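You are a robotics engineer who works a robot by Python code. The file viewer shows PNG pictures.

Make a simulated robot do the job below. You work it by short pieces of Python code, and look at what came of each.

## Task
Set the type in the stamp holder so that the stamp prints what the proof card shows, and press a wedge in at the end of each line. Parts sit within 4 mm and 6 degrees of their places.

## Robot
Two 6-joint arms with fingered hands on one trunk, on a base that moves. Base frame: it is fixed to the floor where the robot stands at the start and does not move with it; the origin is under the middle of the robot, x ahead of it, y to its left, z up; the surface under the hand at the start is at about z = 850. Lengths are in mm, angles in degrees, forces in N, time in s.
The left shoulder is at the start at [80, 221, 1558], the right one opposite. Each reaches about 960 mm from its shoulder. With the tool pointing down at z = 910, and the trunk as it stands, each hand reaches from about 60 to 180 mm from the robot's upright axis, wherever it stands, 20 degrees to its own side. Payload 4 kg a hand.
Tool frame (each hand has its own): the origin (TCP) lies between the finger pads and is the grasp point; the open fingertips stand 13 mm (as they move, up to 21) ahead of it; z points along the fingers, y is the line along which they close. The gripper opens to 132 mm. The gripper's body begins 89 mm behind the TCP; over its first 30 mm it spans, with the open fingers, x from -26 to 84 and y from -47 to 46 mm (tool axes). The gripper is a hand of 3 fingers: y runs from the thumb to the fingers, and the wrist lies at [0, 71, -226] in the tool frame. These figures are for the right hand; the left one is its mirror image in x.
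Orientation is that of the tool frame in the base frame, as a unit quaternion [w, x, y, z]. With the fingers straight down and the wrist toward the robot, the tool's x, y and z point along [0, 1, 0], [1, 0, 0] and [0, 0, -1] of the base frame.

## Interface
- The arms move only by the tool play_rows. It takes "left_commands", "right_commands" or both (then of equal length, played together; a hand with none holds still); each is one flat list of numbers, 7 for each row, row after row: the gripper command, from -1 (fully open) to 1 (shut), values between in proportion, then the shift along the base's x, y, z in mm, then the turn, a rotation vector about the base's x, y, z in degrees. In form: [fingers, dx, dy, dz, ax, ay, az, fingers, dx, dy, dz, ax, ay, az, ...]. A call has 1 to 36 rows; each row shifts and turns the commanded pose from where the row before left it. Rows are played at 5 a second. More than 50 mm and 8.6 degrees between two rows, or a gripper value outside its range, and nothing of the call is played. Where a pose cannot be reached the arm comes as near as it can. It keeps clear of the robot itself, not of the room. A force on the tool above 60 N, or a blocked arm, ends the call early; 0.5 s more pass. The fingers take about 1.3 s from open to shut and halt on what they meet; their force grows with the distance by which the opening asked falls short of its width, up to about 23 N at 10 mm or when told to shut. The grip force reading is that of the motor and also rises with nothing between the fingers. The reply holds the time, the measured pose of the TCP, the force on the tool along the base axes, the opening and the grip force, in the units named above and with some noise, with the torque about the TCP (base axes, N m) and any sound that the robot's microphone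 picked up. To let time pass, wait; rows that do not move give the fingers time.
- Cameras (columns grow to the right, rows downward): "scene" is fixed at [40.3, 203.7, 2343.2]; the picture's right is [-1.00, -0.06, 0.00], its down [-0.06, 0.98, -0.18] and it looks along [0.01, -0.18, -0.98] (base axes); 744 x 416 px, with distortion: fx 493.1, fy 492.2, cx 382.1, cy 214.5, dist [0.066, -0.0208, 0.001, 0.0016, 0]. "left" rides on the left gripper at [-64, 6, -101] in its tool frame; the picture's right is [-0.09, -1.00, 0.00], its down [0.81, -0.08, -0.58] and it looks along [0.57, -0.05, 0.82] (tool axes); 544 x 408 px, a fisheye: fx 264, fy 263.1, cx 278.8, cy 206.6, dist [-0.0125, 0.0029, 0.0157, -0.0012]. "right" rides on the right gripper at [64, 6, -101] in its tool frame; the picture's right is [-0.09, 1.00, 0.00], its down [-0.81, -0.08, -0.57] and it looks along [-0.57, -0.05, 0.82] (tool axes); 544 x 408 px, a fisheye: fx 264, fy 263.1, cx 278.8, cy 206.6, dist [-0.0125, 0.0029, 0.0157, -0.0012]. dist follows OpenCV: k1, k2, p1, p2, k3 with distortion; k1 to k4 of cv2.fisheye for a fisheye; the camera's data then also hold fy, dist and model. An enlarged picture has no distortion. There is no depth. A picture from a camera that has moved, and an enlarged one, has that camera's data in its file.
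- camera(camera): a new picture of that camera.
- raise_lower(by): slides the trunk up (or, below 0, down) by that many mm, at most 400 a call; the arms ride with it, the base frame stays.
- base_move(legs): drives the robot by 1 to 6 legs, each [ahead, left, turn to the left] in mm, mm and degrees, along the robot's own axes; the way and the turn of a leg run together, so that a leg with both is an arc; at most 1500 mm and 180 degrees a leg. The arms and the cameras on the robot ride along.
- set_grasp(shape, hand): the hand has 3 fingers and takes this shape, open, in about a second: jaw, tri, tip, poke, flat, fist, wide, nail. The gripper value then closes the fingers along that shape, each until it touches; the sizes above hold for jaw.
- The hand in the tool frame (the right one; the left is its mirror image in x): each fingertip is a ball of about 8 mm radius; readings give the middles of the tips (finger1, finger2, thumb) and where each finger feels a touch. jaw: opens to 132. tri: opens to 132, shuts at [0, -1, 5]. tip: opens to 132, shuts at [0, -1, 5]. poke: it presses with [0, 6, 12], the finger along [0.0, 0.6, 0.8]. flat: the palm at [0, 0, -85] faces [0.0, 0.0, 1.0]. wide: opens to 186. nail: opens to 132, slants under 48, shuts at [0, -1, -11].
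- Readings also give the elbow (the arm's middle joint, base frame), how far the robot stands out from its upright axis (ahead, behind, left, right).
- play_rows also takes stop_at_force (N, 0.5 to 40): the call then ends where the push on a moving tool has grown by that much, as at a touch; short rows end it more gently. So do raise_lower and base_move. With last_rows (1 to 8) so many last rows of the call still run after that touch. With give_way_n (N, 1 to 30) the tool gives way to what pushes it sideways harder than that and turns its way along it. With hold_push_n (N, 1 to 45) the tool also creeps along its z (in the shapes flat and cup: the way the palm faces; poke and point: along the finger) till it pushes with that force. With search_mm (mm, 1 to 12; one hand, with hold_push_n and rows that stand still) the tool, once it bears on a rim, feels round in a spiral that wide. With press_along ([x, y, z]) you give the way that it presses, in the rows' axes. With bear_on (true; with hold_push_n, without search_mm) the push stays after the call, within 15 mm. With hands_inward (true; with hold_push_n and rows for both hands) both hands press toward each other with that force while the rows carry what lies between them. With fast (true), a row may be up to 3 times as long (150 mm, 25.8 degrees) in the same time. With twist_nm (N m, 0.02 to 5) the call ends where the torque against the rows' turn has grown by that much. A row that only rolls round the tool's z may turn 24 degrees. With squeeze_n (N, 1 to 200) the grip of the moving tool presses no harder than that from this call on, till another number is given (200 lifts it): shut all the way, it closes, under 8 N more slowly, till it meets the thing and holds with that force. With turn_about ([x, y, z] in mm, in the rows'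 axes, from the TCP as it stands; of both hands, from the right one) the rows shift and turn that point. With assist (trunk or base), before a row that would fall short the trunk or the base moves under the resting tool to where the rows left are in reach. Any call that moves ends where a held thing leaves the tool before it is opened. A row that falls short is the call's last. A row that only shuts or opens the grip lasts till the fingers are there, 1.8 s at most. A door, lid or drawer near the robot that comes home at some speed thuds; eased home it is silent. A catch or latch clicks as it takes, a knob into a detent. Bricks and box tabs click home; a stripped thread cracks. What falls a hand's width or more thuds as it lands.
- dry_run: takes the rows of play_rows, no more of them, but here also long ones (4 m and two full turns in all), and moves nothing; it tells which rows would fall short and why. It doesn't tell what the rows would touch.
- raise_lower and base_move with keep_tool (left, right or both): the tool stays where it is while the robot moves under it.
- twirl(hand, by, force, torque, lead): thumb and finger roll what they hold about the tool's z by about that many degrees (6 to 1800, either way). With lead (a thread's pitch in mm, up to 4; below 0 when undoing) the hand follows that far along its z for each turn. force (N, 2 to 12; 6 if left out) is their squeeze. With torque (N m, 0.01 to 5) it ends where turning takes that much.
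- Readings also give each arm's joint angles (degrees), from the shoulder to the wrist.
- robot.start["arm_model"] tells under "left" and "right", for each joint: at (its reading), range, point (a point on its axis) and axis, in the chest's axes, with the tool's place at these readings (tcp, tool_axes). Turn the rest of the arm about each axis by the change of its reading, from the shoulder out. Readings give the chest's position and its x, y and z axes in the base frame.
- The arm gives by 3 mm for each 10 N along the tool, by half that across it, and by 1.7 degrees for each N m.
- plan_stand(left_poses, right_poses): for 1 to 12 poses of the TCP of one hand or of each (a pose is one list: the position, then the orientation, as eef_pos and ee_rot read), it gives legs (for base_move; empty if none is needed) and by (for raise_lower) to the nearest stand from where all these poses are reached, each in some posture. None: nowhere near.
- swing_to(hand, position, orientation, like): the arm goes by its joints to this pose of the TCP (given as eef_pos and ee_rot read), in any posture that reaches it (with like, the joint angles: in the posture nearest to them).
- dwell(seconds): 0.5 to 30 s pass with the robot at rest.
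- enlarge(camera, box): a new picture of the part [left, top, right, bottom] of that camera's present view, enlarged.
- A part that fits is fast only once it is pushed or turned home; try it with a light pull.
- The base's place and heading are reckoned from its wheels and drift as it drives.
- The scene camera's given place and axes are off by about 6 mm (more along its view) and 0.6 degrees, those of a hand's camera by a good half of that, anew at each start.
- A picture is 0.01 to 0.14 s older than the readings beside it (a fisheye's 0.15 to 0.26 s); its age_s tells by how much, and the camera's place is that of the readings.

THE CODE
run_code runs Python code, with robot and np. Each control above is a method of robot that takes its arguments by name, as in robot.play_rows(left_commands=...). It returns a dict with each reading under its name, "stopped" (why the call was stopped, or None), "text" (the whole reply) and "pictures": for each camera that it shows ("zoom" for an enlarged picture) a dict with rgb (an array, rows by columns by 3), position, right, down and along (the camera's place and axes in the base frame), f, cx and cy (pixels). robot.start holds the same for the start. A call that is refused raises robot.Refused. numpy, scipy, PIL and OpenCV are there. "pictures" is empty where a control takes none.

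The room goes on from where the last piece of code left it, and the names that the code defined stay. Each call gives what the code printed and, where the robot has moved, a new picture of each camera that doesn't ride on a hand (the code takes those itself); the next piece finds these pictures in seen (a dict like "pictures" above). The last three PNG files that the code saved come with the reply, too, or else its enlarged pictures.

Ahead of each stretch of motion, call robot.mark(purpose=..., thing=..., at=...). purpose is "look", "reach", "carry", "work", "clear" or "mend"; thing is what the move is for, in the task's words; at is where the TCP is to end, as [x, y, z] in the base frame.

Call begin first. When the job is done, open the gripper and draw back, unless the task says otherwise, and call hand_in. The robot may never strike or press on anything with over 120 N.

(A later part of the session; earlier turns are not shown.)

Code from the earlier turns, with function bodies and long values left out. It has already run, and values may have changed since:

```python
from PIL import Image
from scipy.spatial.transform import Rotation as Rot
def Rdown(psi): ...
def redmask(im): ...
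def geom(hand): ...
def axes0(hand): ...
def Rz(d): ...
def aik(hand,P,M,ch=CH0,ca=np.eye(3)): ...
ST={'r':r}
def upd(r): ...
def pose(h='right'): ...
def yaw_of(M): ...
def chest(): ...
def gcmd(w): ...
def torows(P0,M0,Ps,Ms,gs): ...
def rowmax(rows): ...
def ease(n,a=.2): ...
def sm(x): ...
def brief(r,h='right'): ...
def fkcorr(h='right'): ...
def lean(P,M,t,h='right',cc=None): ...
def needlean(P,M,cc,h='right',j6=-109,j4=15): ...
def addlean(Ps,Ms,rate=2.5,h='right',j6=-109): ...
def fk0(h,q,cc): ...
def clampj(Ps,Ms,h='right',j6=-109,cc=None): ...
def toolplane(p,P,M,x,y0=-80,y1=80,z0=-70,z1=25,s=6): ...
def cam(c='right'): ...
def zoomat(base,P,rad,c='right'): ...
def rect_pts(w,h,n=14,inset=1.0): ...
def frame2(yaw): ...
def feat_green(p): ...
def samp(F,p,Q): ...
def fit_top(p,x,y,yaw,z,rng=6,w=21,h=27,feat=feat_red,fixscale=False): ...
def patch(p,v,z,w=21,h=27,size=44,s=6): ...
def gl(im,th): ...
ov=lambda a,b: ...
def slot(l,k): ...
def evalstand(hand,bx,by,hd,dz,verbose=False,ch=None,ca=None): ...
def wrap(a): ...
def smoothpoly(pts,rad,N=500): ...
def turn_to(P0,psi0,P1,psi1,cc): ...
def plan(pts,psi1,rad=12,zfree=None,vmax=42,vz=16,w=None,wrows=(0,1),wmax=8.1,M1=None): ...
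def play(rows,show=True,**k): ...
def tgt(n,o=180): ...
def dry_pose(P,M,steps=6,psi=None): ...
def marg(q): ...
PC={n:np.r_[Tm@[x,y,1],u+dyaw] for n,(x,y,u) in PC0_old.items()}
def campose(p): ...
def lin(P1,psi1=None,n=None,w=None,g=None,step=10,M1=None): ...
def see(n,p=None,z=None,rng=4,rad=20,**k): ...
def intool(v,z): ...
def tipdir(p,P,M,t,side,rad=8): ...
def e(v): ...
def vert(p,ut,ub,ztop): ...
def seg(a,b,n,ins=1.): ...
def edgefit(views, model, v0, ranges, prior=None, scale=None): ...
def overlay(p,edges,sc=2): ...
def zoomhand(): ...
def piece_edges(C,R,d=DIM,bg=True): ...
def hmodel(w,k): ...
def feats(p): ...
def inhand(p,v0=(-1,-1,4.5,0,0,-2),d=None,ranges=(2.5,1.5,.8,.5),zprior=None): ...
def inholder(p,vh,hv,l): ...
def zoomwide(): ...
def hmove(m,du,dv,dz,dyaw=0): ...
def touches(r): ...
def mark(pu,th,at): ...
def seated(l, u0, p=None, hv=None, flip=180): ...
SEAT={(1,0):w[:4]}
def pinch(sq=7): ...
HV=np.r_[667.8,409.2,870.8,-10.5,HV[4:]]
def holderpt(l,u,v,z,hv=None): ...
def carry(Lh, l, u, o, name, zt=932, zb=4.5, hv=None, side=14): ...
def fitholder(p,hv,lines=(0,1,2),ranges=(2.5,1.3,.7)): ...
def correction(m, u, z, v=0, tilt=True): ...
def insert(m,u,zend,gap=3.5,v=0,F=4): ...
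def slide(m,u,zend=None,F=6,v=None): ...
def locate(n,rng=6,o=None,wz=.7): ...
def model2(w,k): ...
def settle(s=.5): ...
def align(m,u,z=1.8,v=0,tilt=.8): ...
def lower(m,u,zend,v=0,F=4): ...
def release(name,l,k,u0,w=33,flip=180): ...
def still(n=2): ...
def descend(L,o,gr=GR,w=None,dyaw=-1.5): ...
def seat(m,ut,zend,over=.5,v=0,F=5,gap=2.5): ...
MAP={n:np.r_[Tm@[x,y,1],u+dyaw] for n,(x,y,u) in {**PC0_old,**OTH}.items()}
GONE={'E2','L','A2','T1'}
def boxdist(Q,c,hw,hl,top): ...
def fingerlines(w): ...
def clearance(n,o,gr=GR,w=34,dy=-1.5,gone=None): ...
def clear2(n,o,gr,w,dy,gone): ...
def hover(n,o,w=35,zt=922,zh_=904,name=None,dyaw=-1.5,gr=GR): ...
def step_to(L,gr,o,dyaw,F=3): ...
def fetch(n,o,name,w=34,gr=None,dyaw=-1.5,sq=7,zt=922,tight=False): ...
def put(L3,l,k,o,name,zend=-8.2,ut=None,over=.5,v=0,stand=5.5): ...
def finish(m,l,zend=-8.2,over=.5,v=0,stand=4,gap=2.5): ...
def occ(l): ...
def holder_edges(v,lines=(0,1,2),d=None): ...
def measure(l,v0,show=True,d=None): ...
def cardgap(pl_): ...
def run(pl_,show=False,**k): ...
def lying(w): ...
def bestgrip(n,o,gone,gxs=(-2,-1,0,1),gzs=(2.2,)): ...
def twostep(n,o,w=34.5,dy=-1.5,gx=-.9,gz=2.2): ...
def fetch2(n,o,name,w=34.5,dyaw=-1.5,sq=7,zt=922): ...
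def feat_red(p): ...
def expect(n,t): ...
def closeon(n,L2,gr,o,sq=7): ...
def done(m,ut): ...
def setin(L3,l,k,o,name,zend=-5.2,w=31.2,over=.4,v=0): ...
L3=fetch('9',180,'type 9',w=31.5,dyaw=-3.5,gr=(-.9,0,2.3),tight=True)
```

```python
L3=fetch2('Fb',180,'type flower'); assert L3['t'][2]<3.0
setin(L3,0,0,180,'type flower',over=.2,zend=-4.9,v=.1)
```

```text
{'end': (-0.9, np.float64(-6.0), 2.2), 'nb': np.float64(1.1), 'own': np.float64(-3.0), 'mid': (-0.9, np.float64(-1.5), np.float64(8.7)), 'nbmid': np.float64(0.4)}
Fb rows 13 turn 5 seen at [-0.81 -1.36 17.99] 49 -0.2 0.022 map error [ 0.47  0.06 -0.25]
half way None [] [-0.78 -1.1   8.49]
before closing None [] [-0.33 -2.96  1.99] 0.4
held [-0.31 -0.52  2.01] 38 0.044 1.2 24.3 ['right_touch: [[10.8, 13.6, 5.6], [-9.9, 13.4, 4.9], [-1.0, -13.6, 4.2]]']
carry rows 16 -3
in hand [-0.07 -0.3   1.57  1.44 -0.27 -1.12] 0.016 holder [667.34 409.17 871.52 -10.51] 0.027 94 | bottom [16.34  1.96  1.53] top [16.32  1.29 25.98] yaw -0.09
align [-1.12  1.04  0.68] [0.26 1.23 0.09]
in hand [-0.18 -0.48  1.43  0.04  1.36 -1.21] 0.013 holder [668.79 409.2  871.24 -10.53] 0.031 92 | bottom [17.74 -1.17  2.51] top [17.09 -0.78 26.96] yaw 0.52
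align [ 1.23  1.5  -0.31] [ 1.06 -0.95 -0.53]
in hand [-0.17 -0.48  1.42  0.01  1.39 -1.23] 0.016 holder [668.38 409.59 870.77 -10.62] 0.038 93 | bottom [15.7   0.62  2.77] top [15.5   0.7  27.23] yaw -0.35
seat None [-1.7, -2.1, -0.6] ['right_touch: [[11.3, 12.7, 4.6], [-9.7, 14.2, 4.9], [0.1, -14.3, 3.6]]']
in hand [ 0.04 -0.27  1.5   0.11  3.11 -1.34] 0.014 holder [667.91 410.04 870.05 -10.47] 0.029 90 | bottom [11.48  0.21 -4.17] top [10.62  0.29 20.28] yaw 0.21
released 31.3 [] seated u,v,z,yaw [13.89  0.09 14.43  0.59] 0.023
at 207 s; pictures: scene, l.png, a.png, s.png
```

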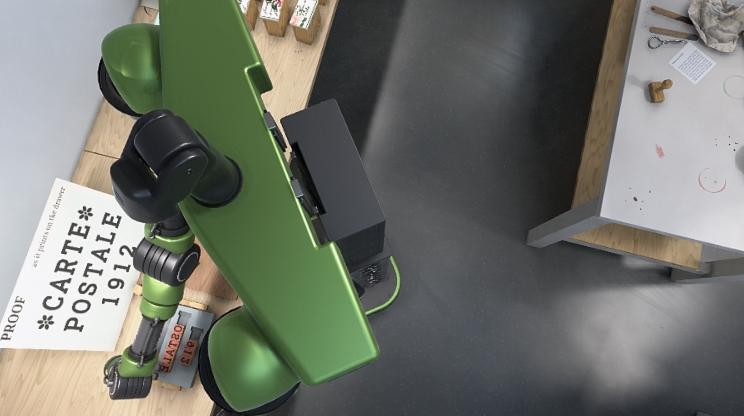

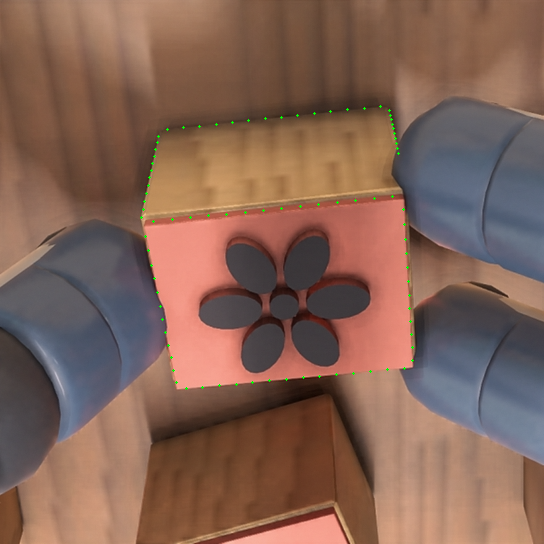

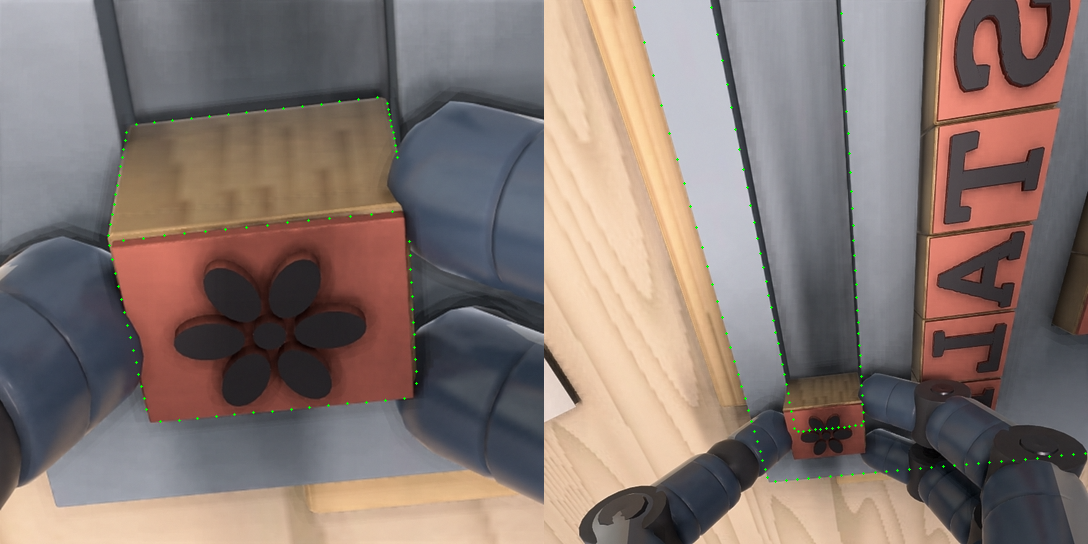

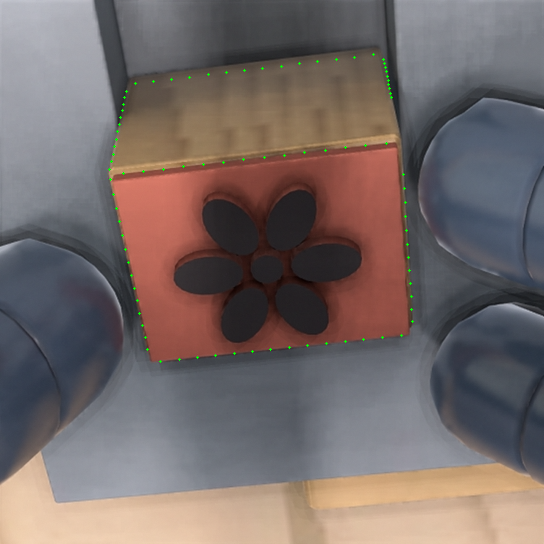

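```python
def align(m,u,z=2.4,v=0,tilt=.8):
    d,rv=correction(m,u,max(z,2.4),m['bot'][1]+(v-m['bot'][1])*.78,tilt=tilt)
    r=play([1,*(d*.6),*(rv*.6),1,*(d*.4),*(rv*.4)],show=False); print('align',d,rv); settle(); return r
def put(L3,l,k,o,name,zend=-8.2,ut=None,over=.5,v=0,stand=5.5):
    ut=ut or (SEAT[(l,k-1)][0]+22.25 if k else 11.5); ST['ut']=ut
    pl_=carry(L3,l,ut+stand,o,name,zb=4.3); r=run(pl_); assert r['stopped'] is None,r['stopped']; print('carry rows',pl_['n'],round(pl_['dpsi']))
    settle(); m=measure(l,(*L3['t'],0,0,-wrap(L3['v'][2]+o-yaw_of(L3['M'])))); ST['m']=m
    return m
def setin(L3,l,k,o,name,zend=-5.0,w=31.2,v=0):
    m=put(L3,l,k,o,name,stand=4.5); uf=min(ST['ut'],11.6+22.24*k); m=finish(m,l,zend=zend,over=ST['ut']-uf+.25,v=v)
    if done(m,uf): release(name,l,k,uf,w=w,flip=o)
    else: raise RuntimeError('not in place')
L3=fetch2('E1',180,'type E'); assert L3['t'][2]<3.0
setin(L3,0,1,180,'type E',v=.1)
```

```text
{'end': (-0.9, np.float64(4.75), 2.2), 'nb': np.float64(1.6), 'own': np.float64(-1.5), 'mid': (-0.9, np.float64(1.5), np.float64(7.2)), 'nbmid': np.float64(2.3)}
E1 rows 14 turn -1 seen at [-1.25  0.56 18.27] 54 0.3 0.018 map error [ 0.58 -1.23 -0.15]
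half way None [] [-1.38  2.57  7.11]
before closing None [] [-0.13  3.36  2.63] 1.1
held [0.07 0.68 2.21] 42 0.065 2.2 24.8 ['right_touch: [[10.7, 14.2, 4.9], [-9.4, 14.0, 5.5], [0.8, -14.2, 3.8]]']
carry rows 15 1
in hand [  3.46   1.81   3.17   2.62  -4.74 -11.96] 0.015 holder [668.01 409.76 871.53 -10.58] 0.031 114 | bottom [40.83 -1.63  2.59] top [42.98 -2.59 26.94] yaw 10.07
Traceback (most recent call last):
  File "code78", line 15, in <module>
    setin(L3,0,1,180,'type E',v=.1)
    ~~~~~^^^^^^^^^^^^^^^^^^^^^^^^^^
  File "code78", line 11, in setin
    m=put(L3,l,k,o,name,stand=4.5); uf=min(ST['ut'],11.6+22.24*k); m=finish(m,l,zend=zend,over=ST['ut']-uf+.25,v=v)
                                                                     ~~~~~~^^^^^^^^^^^^^^^^^^^^^^^^^^^^^^^^^^^^^^^^
  File "code62", line 8, in finish
    ut=ST['ut']; assert abs(m['bot'][1])<5 and 0.3<m['bot'][2]<9 and abs(m['dy'])<6
                        ^^^^^^^^^^^^^^^^^^^^^^^^^^^^^^^^^^^^^^^^^^^^^^^^^^^^^^^^^^^
AssertionError
at 221 s; pictures: scene, l.png, a.png
```

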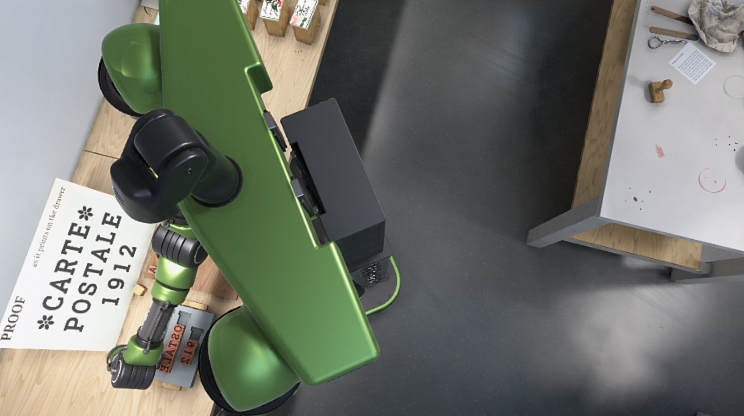

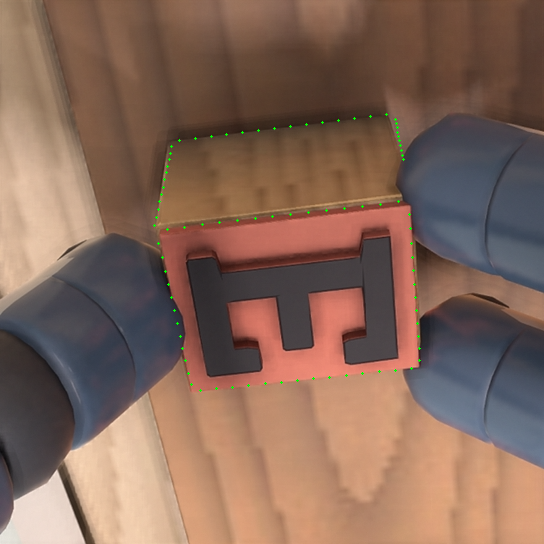

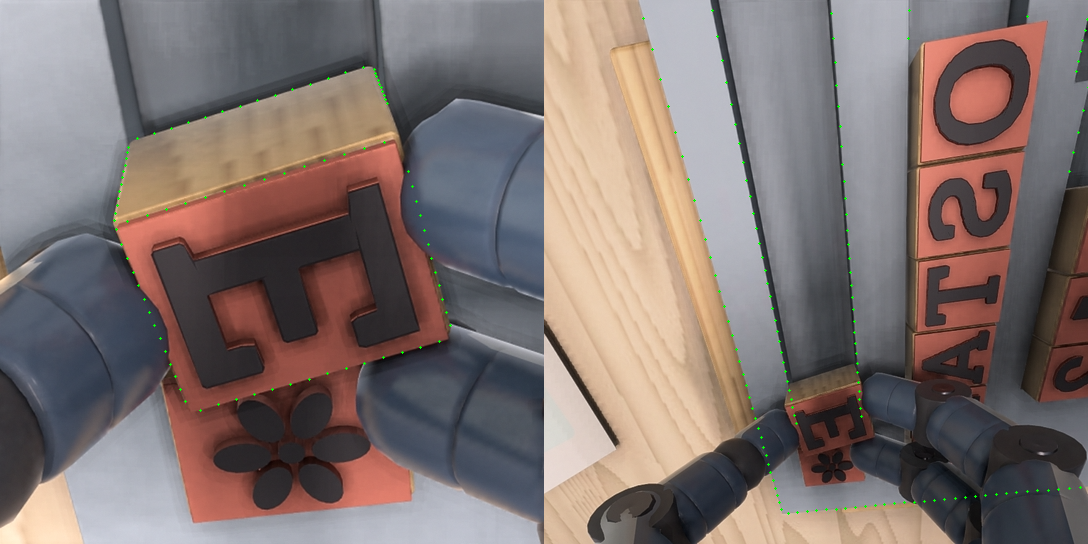

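```python
m=ST['m']; print(touches(ST['r'])); brief(ST['r'])
settle(); m=measure(0,m['vh']); print(touches(ST['r']))
zq=robot.enlarge(camera='right',box=[215,130,355,270])['pictures']['zoom']; w_,info,E=seated(0,13.9,zq,m['hv']); print(w_,info); Image.fromarray(overlay(zq,E,2)).save('b.png')
```

```text
['right_touch: [[10.2, 15.0, 4.5], [-4.4, 14.4, 5.3], [1.2, -12.3, 3.2]]']
t 221.0 stop None pos [659.6, 371.0, 900.7] yaw 167.7 zax [0.0, 0.003, -1.0] F [0.8, 1.1, -0.7] w 21.5 gf 6.9 q [-42.1, 29.0, 0.0, 46.9, -41.5, -73.4, -87.1] tips [[11.7, 19.7, 4.7], [-11.6, 15.0, 4.2], [-1.1, -18.7, 4.0]]
in hand [  3.47   1.8    3.16   2.63  -4.77 -11.93] 0.014 holder [668.03 409.77 871.55 -10.6 ] 0.029 112 | bottom [40.84 -1.62  2.58] top [43.   -2.58 26.92] yaw 10.06
['right_touch: [[9.3, 15.1, 4.8], [-4.0, 14.5, 5.2], [0.6, -11.9, 3.6]]']
[19.41 -1.1  20.78  0.45] {'n': 54, 'med': 0.042518950615243065, 'cnt': [3, 13, 5, 10, 10, 0, 13]}
at 221 s; pictures: scene, a.png, b.png
```

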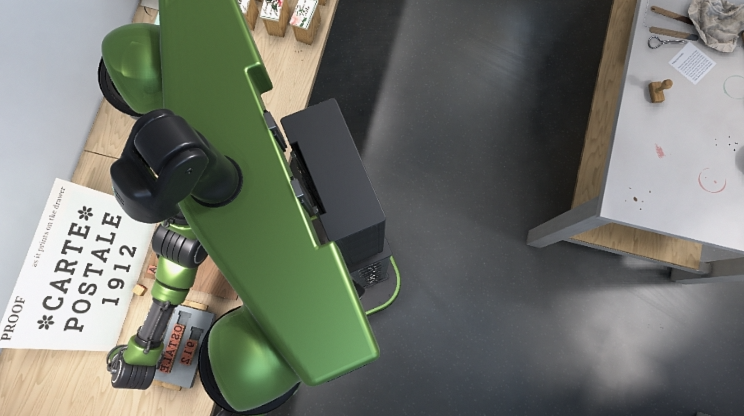

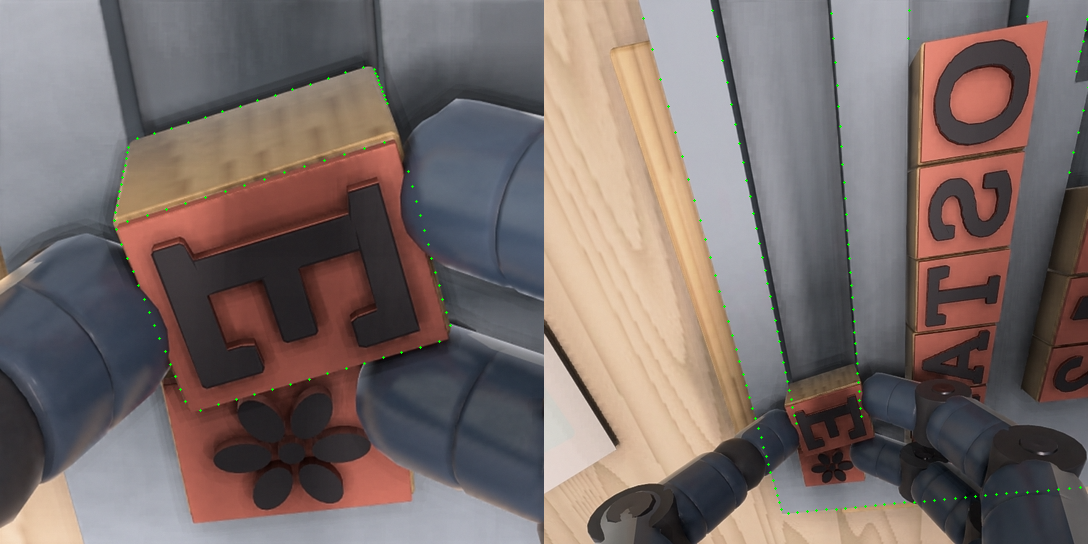

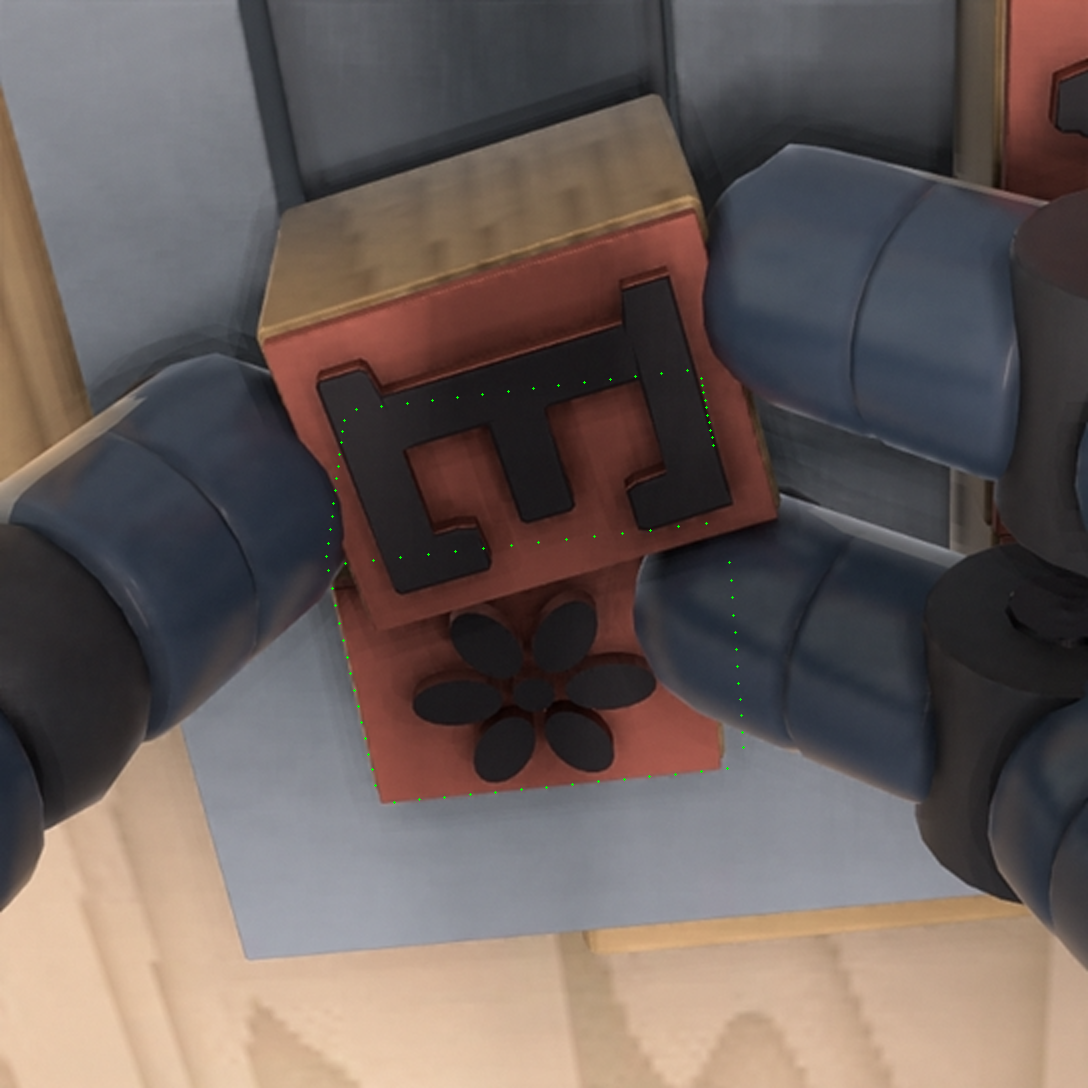

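```python
mark('mend','type E',holderpt(0,51,0,20))
ST['ut']=51.; align(m,52,2.6,0,tilt=.85); m=measure(0,m['vh'])
m=finish(m,0,zend=-5.2,over=0,stand=1,gap=1)
if m['bot'][2]<-2.8 and abs(m['bot'][1])<1.1: release('type E',0,1,m['bot'][0],w=31.5)
```

```text
align [ 0.95 -9.82 -0.2 ] [ -3.63   3.02 -10.17]
in hand [  3.47   1.79   3.14   2.6   -4.63 -11.97] 0.017 holder [668.05 410.17 871.22 -10.51] 0.051 140 | bottom [53.19  0.62  1.78] top [53.43  0.3  26.23] yaw 0.2
seat None [-0.3, -0.5, 0.9] ['right_touch: [[10.2, 14.7, 5.2], [-6.5, 14.9, 4.9], [0.2, -11.9, 4.2]]']
in hand [  3.44   2.09   3.21   2.22  -3.6  -12.26] 0.021 holder [667.7  408.36 870.72 -10.57] 0.042 128 | bottom [50.67  0.31 -4.55] top [50.43  0.27 19.91] yaw 0.03
released 29.7 [] seated u,v,z,yaw [52.13 -0.33 14.29  0.61] 0.02
at 227 s; pictures: scene, a.png, s.png
```

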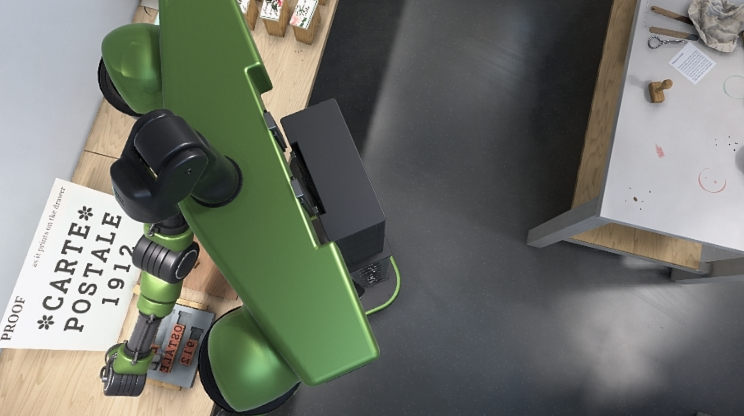

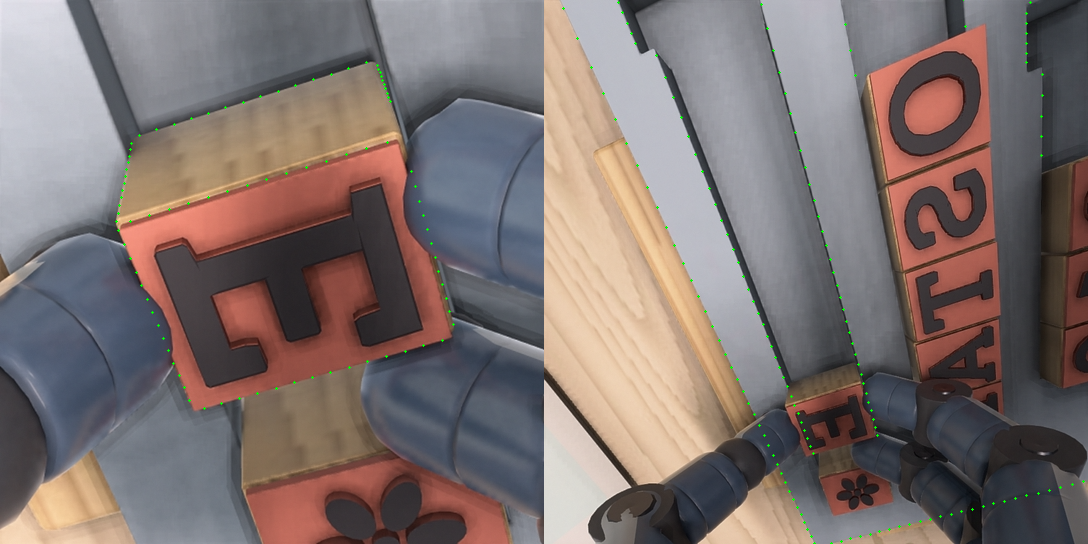

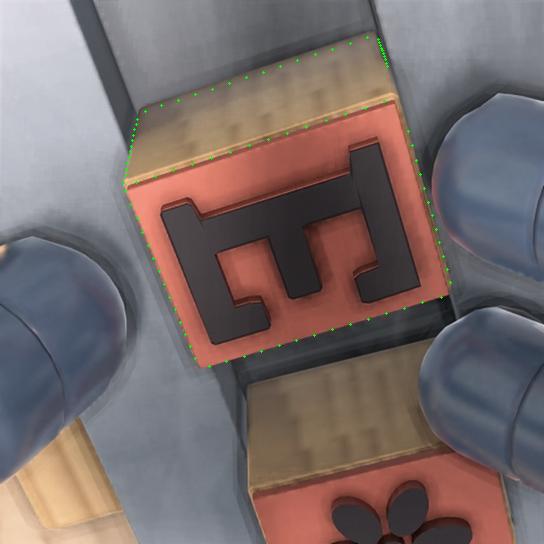

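```python
GR=np.array([-1.3,0,1.7]); GH=gcmd(21.5)
def closeon(n,L2,gr,o,sq=9,gh=None):
    e=L2['t']-gr; e[1]*=.7; rows=[]
    if abs(e[0])>.7 or e[2]>.5 or e[2]<-1.2 or abs(e[1])>1.2: rows+=[ST['g'],*(L2['M']@e*.75),0,0,0]
    g=gh or GH; r=play(rows+[g,0,0,0,0,0,0]*2,squeeze_n=sq,show=False); expect(n,[gr[0],.3,gr[2]]); L3=locate(n,4)
    print('held',L3['t'],round(L3['sc']),round(L3['med'],3),round(wrap(L3['v'][2]+o-yaw_of(L3['M'])),1),r['right_grip_width'],r['right_grasp_force'],r['right_fingertips'],touches(r)); return L3
def align(m,u,z=2.4,v=0,tilt=.8):
    d,rv=correction(m,u,max(z,2.4),m['bot'][1]+(v-m['bot'][1])*.78,tilt=tilt); g=ST['g']
    r=play([g,*(d*.6),*(rv*.6),g,*(d*.4),*(rv*.4)],show=False); print('align',d,rv); settle(); return r
def seat(m,ut,zend,over=.5,v=0,F=5,gap=2.5):
    g=ST['g']; dv=hmove(m,0,(v-m['bot'][1])*.8,0,-m['dy']); D=m['bot'][2]-zend; u=(m['bot'][0]+m['top'][0])/2
    d1=hmove(m,min(0,ut+gap-u),0,0); d2=hmove(m,ut-over-u,0,0)-d1; z0=min(1.,max(0,m['bot'][2]-1.2)); D-=z0
    rows=[g,*(dv+[0,0,-z0,0,0,0])]
    for fu,fz in ((.4,.25),(.4,.4),(.2,.3)): rows+=[g,*(d1*fu+[0,0,-D*fz,0,0,0])]
    fs=(.6,.4) if np.linalg.norm(d2)<7 else (.2,.25,.25,.2,.1)
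    for i,f in enumerate(fs): rows+=[g,*(d2*f+[0,0,-D*.05*(i==0),0,0,0])]
    r=play(rows,stop_at_force=F,show=False); print('seat',r['stopped'],r['right_contact_force'],touches(r)); settle(); return r
def fetch2(n,o,name,w=34.5,dyaw=-1.5,sq=9,zt=922):
    ts=twostep(n,o,w,dyaw,GR[0],GR[2]); print(ts); mid=np.array(ts['mid']); end=np.array(ts['end'])
    pl_=hover(n,o,w=w,name=name,dyaw=dyaw,zt=zt,gr=mid); r=run(pl_); assert r['stopped'] is None,r['stopped']
    settle(); L=locate(n); print(n,'rows',pl_['n'],'turn',round(pl_['dpsi']),'seen at',L['t'],round(L['sc']),round(L['dz'],1),round(L['med'],3),'map error',L['v'][:3]-PC[n])
    assert L['sc']>25 and abs(L['dz'])<4; PC[n]=L['v'][:3].copy()
    r=descend(L,o,mid,dyaw=dyaw); L=locate(n,3); ST['L']=L; print('half way',r['stopped'],touches(r),L['t']); assert r['stopped'] is None
    Mg=Rdown(L['v'][2]+o+dyaw); d=L['X']-Mg@end-L['P']; rv=np.degrees(Rot.from_matrix(Mg@L['M'].T).as_rotvec()); g=ST['g']
    r=play([g,d[0]*.6,d[1]*.6,d[2]*.5,*rv,g,d[0]*.4,d[1]*.4,d[2]*.5,0,0,0],stop_at_force=5,show=False); settle()
    L2=locate(n,4); ST['L']=L2; print('before closing',r['stopped'],touches(r),L2['t'],round(L2['dz'],1))
    assert r['stopped'] is None and abs(L2['t'][2]-end[2])<2.2 and abs(L2['t'][0]-end[0])<3
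    L3=closeon(n,L2,np.array([end[0],L2['t'][1],end[2]]),o,sq); ST['L']=L3; GONE.add(n)
    return L3
L3=fetch2('P',180,'type P',dyaw=0)
```

```text
{'end': (np.float64(-1.3), np.float64(6.0), np.float64(1.7)), 'nb': np.float64(1.1), 'own': np.float64(-2.6), 'mid': (np.float64(-1.3), np.float64(1.75), np.float64(8.7)), 'nbmid': np.float64(2.2)}
P rows 13 turn 9 seen at [-2.04  2.1  17.6 ] 53 0.4 0.025 map error [-0.01  0.04 -0.17]
half way None [] [-0.45  1.55  8.34]
before closing None [] [-0.67  3.34  1.94] -0.4
held [-0.53  0.55  1.4 ] 48 0.062 4.0 25.1 8.7 [[11.6, 20.1, 5.1], [-12.2, 20.8, 4.7], [0.4, -19.5, 3.6]] ['right_touch: [[10.9, 13.5, 4.5], [-9.6, 16.0, 5.3], [-0.5, -13.7, 4.0]]']
at 236 s; pictures: scene, l.png
```

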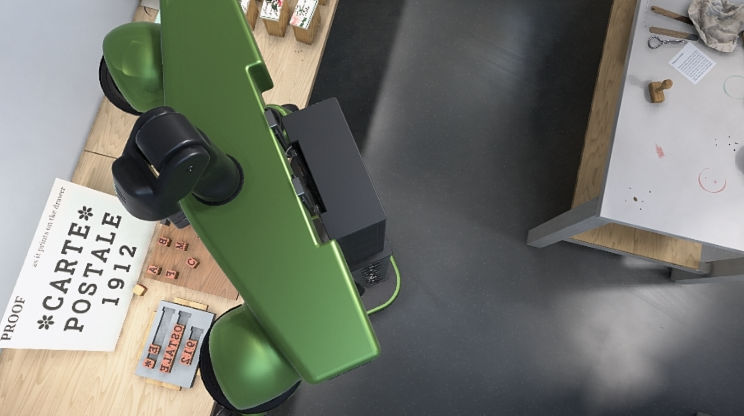

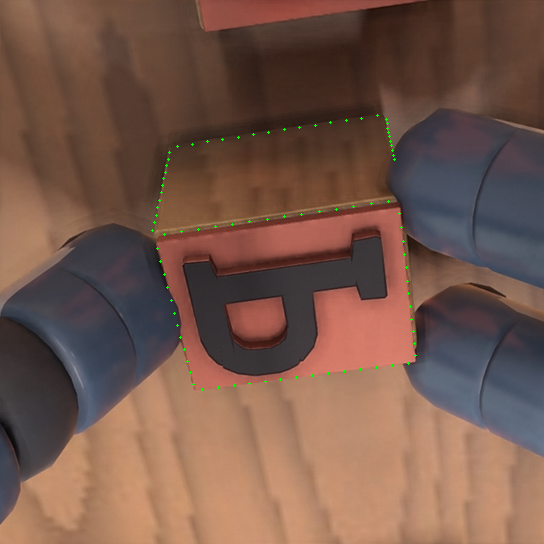

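```python
setin(L3,1,6,180,'type P',zend=-7.2,w=32)
```

```text
carry rows 13 0
in hand [-0.73  0.48  1.67  0.6   0.56 -3.49] 0.015 holder [668.18 410.28 871.01 -10.47] 0.062 132 | bottom [151.94   1.26   4.1 ] top [151.73   1.18  28.56] yaw -0.05
align [-0.41  2.8  -1.71] [0.41 0.07 0.05]
in hand [-0.73  0.48  1.67  0.64  0.55 -3.49] 0.014 holder [668.58 410.79 870.59 -10.46] 0.059 130 | bottom [148.95  -0.2    2.26] top [148.92  -0.27  26.72] yaw -0.07
seat None [-0.2, -0.4, 0.2] ['right_touch: [[10.8, 13.9, 4.7], [-10.2, 15.0, 4.2], [0.1, -13.8, 4.1]]']
in hand [-0.74  0.56  1.72  0.62  0.5  -3.7 ] 0.015 holder [668.41 410.68 871.56 -10.5 ] 0.049 134 | bottom [145.32  -0.35  -7.52] top [145.29  -0.38  16.94] yaw 0.11
released 31.3 [] seated u,v,z,yaw [145.57  -0.32  14.01  -0.76] 0.017
at 245 s; pictures: scene, a.png, s.png
```

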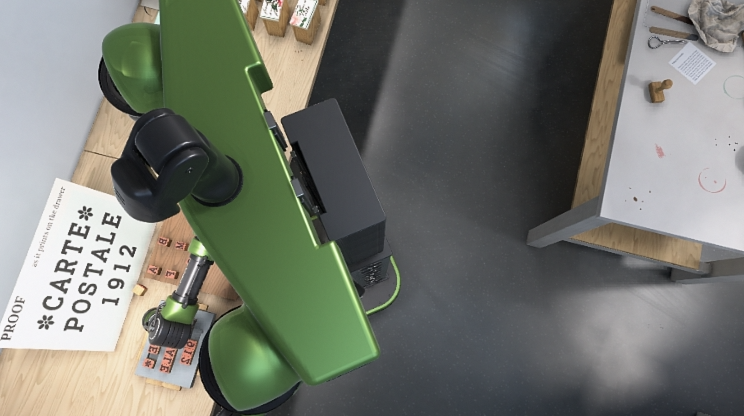

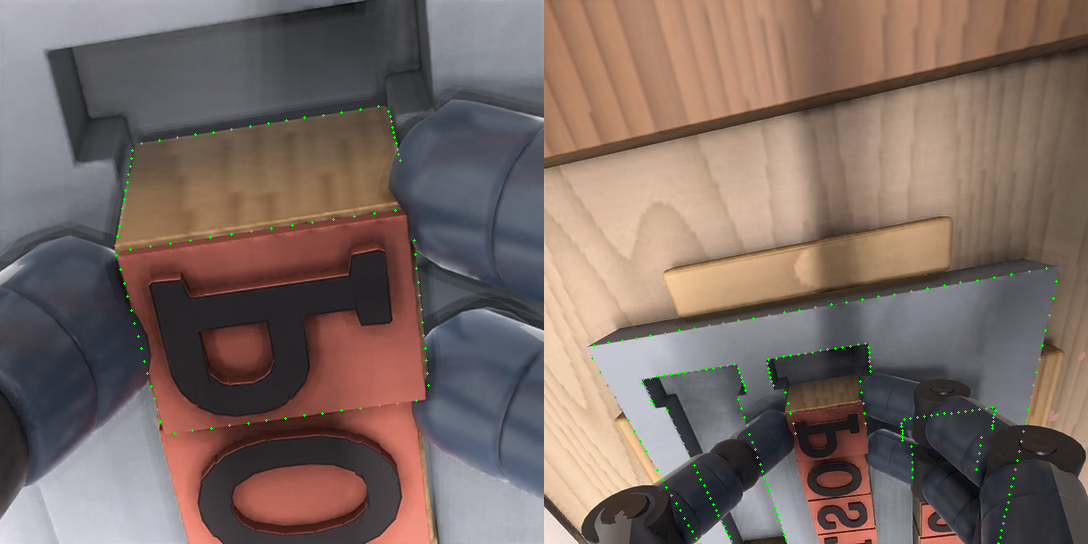

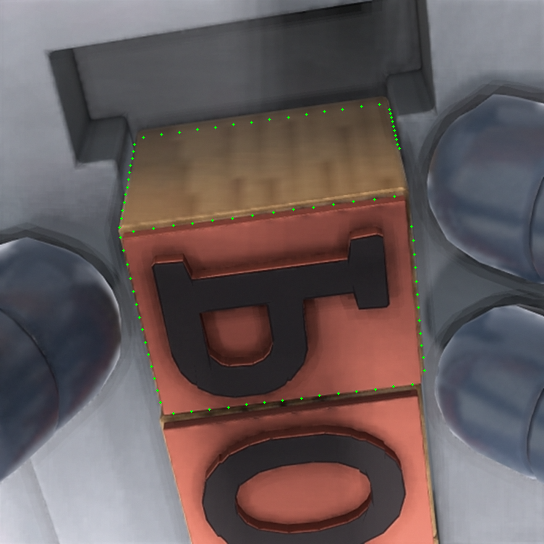

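```python
def measure_top(l,vh0):
    zh=zoomhand(); zw=zoomwide(); P,M=campose(zh)
    def model(w,k):
        E=piece_edges(P+M@w[:3],M@Rot.from_rotvec(np.radians([vh0[3],vh0[4],w[3]])).as_matrix()); return [E[i] for i in (0,1,5,6)]
    w,i1=edgefit([zh],model,[*vh0[:3],vh0[5]],(1.2,.7,.45),prior=lambda w:np.full(4,(w[2]-vh0[2])*.2)); vh=np.r_[w[:3],vh0[3:5],w[3]]
    hv,i2=fitholder(zw,HV); top,bot,dy,ax=inholder(zh,vh,hv,l); dy=(dy+45)%90-45
    print('in hand (top only)',vh,round(i1['med'],3),'holder',hv[:4],round(i2['med'],3),'| bottom',bot,'top',top,'yaw',round(dy,2))
    Image.fromarray(np.hstack([overlay(zh,model(w,0),1),overlay(zw,holder_edges(hv),1)])).save('a.png')
    return dict(vh=vh,hv=hv,top=top,bot=bot,dy=dy,zh=zh,zw=zw)
L3=fetch2('1b',0,'type 1'); assert L3['t'][2]<2.7 and 22<ST['r']['right_grip_width']<27
m=put(L3,2,3,0,'type 1',stand=8.5)
```

```text
{'end': (np.float64(-1.3), np.float64(6.0), np.float64(1.7)), 'nb': np.float64(1.1), 'own': np.float64(-2.8), 'mid': (np.float64(-1.3), np.float64(1.5), np.float64(8.7)), 'nbmid': np.float64(2.1)}
1b rows 11 turn 19 seen at [-1.12  0.32 17.96] 44 -0.3 0.036 map error [ 0.53 -1.55 -0.33]
half way None [] [-1.22  1.41  9.6 ]
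before closing None [] [-1.04  2.73  1.15] 0.2
held [-1.15  0.67  0.35] 32 0.029 1.4 26.6 8.8 [[12.3, 19.7, 4.8], [-11.8, 19.8, 5.1], [0.7, -20.4, 2.5]] ['right_touch: [[11.0, 13.5, 5.4], [-11.6, 15.1, 5.3], [-0.5, -13.8, 2.4]]']
carry rows 36 -196
in hand [-1.25  0.07  0.65  0.64  0.3  -0.76] 0.022 holder [670.83 406.37 870.9  -10.6 ] 0.066 95 | bottom [84.29 -0.4   2.72] top [84.42 -0.05 27.18] yaw -0.49
at 262 s; pictures: scene, l.png, a.png
```

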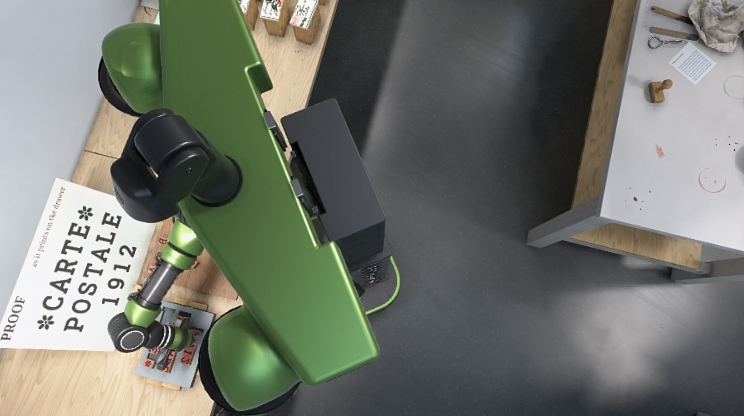

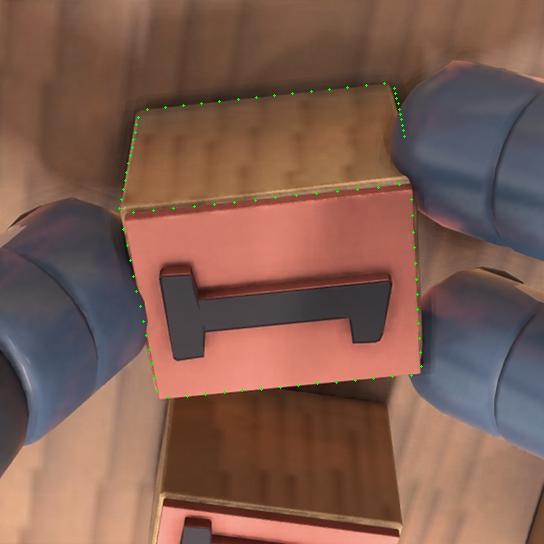

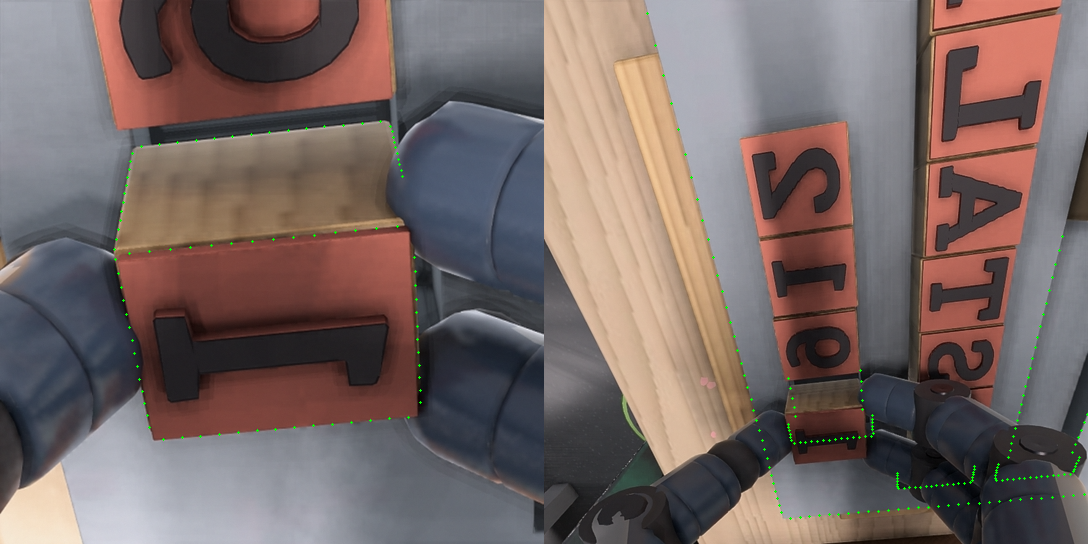

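```python
zq=robot.enlarge(camera='right',box=[240,125,320,185])['pictures']['zoom']; hv=m['hv']
E=[(np.array([holderpt(2,u,sg*14.7,z,hv) for u in np.arange(66,76,.7)]),) for sg in(1,-1) for z in (0,)]
im=overlay(zq,E,2); im=(255*(im/255.)**.7).astype(np.uint8); Image.fromarray(im).save('a.png')
w_,info,E=seated(2,56.3,zoomwide(),hv,0); print(w_,info)
```

```text
[56.12 -0.22 13.32  0.38] {'n': 72, 'med': 0.04024917054897462, 'cnt': [14, 14, 0, 10, 8, 12, 14]}
at 262 s; pictures: a.png
```

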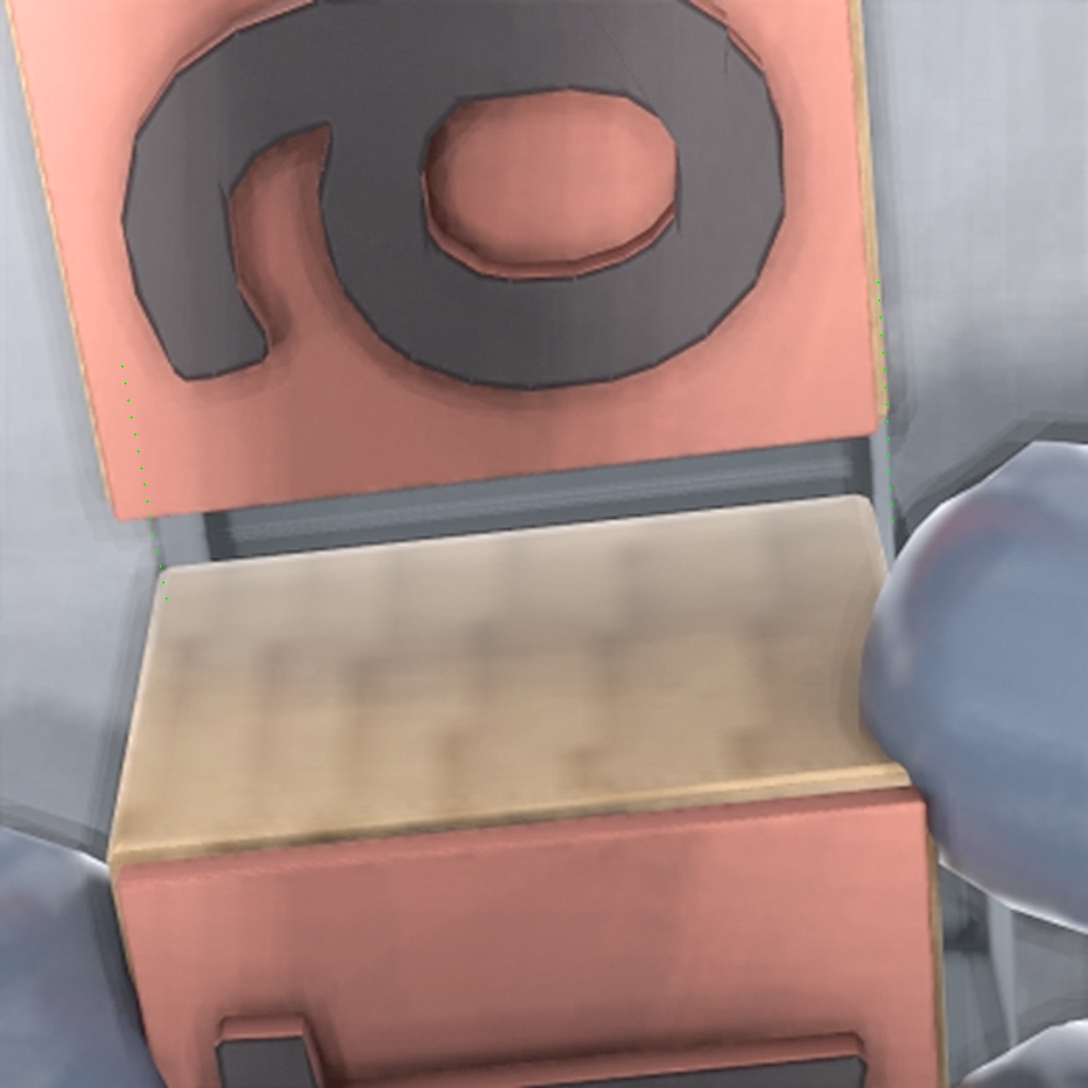

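```python
def seated(l,u0,p=None,hv=None,flip=180):
    zh=p or zoomhand(); hv=HV if hv is None else hv; B=frame2(hv[3]); O=np.array(hv[:3])-B[1]*hv[4]*l+B[0]*(hv[8] if l==2 else 0)
    def model(w,k):
        E=piece_edges(O+w[0]*B[0]+w[1]*B[1]+[0,0,w[2]],Rdown(hv[3]+flip+w[3])); return E if flip==180 else [E[i] for i in (1,5,6)]
    w,info=edgefit([zh],model,[u0,0,14,0],(2,1.2,.6),prior=lambda w:np.full(3,(w[2]-14.2)*.03)); return w,info,model(w,0)
ut=ST['ut']; r=seat(m,ut,-4.0,over=.4,v=-.15); m=measure_top(2,m['vh'])
if done(m,ut): release('type 1',2,3,ut,w=30.8,flip=0)
```

```text
seat None [1.9, 0.0, 0.8] ['right_touch: [[10.8, 14.3, 4.7], [-11.0, 13.5, 4.4], [-0.2, -14.1, 2.9]]']
in hand (top only) [-1.23  0.26  0.52  0.64  0.3  -0.62] 0.059 holder [669.39 407.49 871.52 -10.36] 0.085 | bottom [78.21 -0.61 -4.29] top [78.38 -0.27 20.16] yaw -0.75
released 30.8 [] seated u,v,z,yaw [80.2  -0.5  14.08 -1.92] 0.052
at 265 s; pictures: scene, a.png, s.png
```

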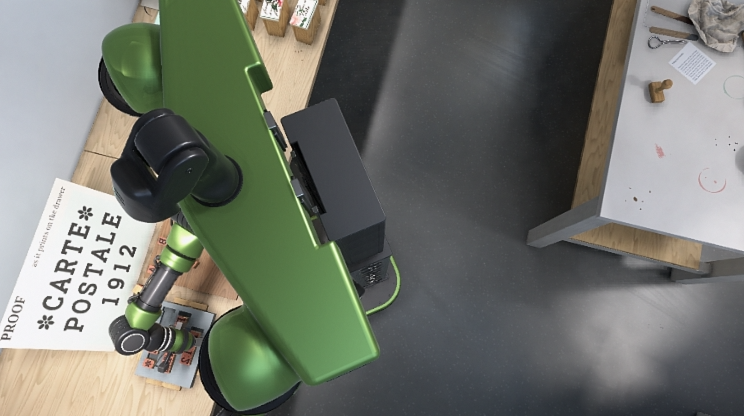

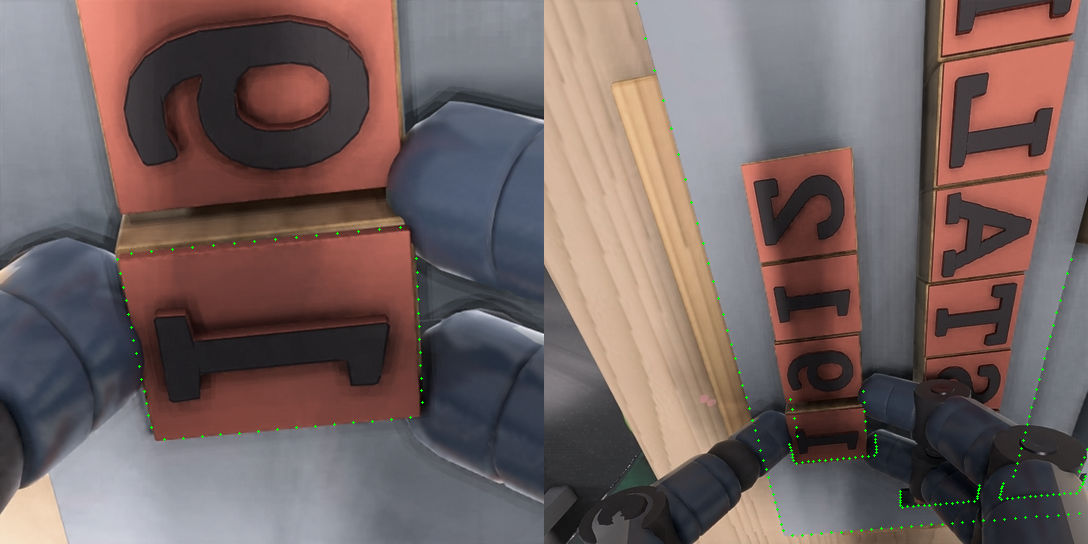

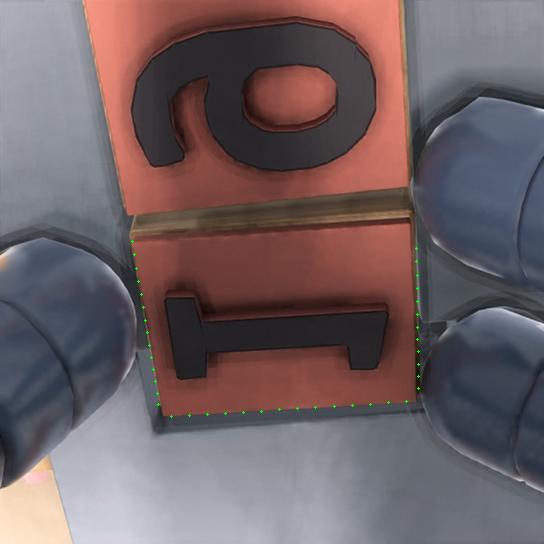

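```python
L3=fetch('T2',180,'type T',w=34.5,sq=9); assert L3['t'][2]<2.7 and 22<ST['r']['right_grip_width']<27.5
setin(L3,0,2,180,'type T',v=.1,zend=-4.6)
```

```text
T2 rows 15 turn -88 seen at [-0.74 -0.11 16.57] 55 -0.2 0.032 map error [-0.15 -3.04  0.04]
before closing None [] [-0.89  0.01  2.57] 0.5
held [-2.14  0.06  0.93] 47 0.055 0.8 27.7 9.5 [[11.9, 19.9, 4.3], [-12.2, 20.3, 5.1], [0.3, -21.0, 3.1]] ['right_touch: [[10.3, 13.7, 4.9], [-12.6, 14.5, 5.9], [0.3, -14.1, 3.0]]']
Traceback (most recent call last):
  File "code86", line 2, in <module>
    L3=fetch('T2',180,'type T',w=34.5,sq=9); assert L3['t'][2]<2.7 and 22<ST['r']['right_grip_width']<27.5
  File "code61", line 20, in fetch
    L3=closeon(n,L2,gr,o,sq); ST['L']=L3; GONE.add(n); assert 19<ST['r']['right_grip_width']<27 or n=='Fa'
                                                              ^^^^^^^^^^^^^^^^^^^^^^^^^^^^^^^^^^^^^^^^^^^^
AssertionError
at 273 s; pictures: scene, l.png
```

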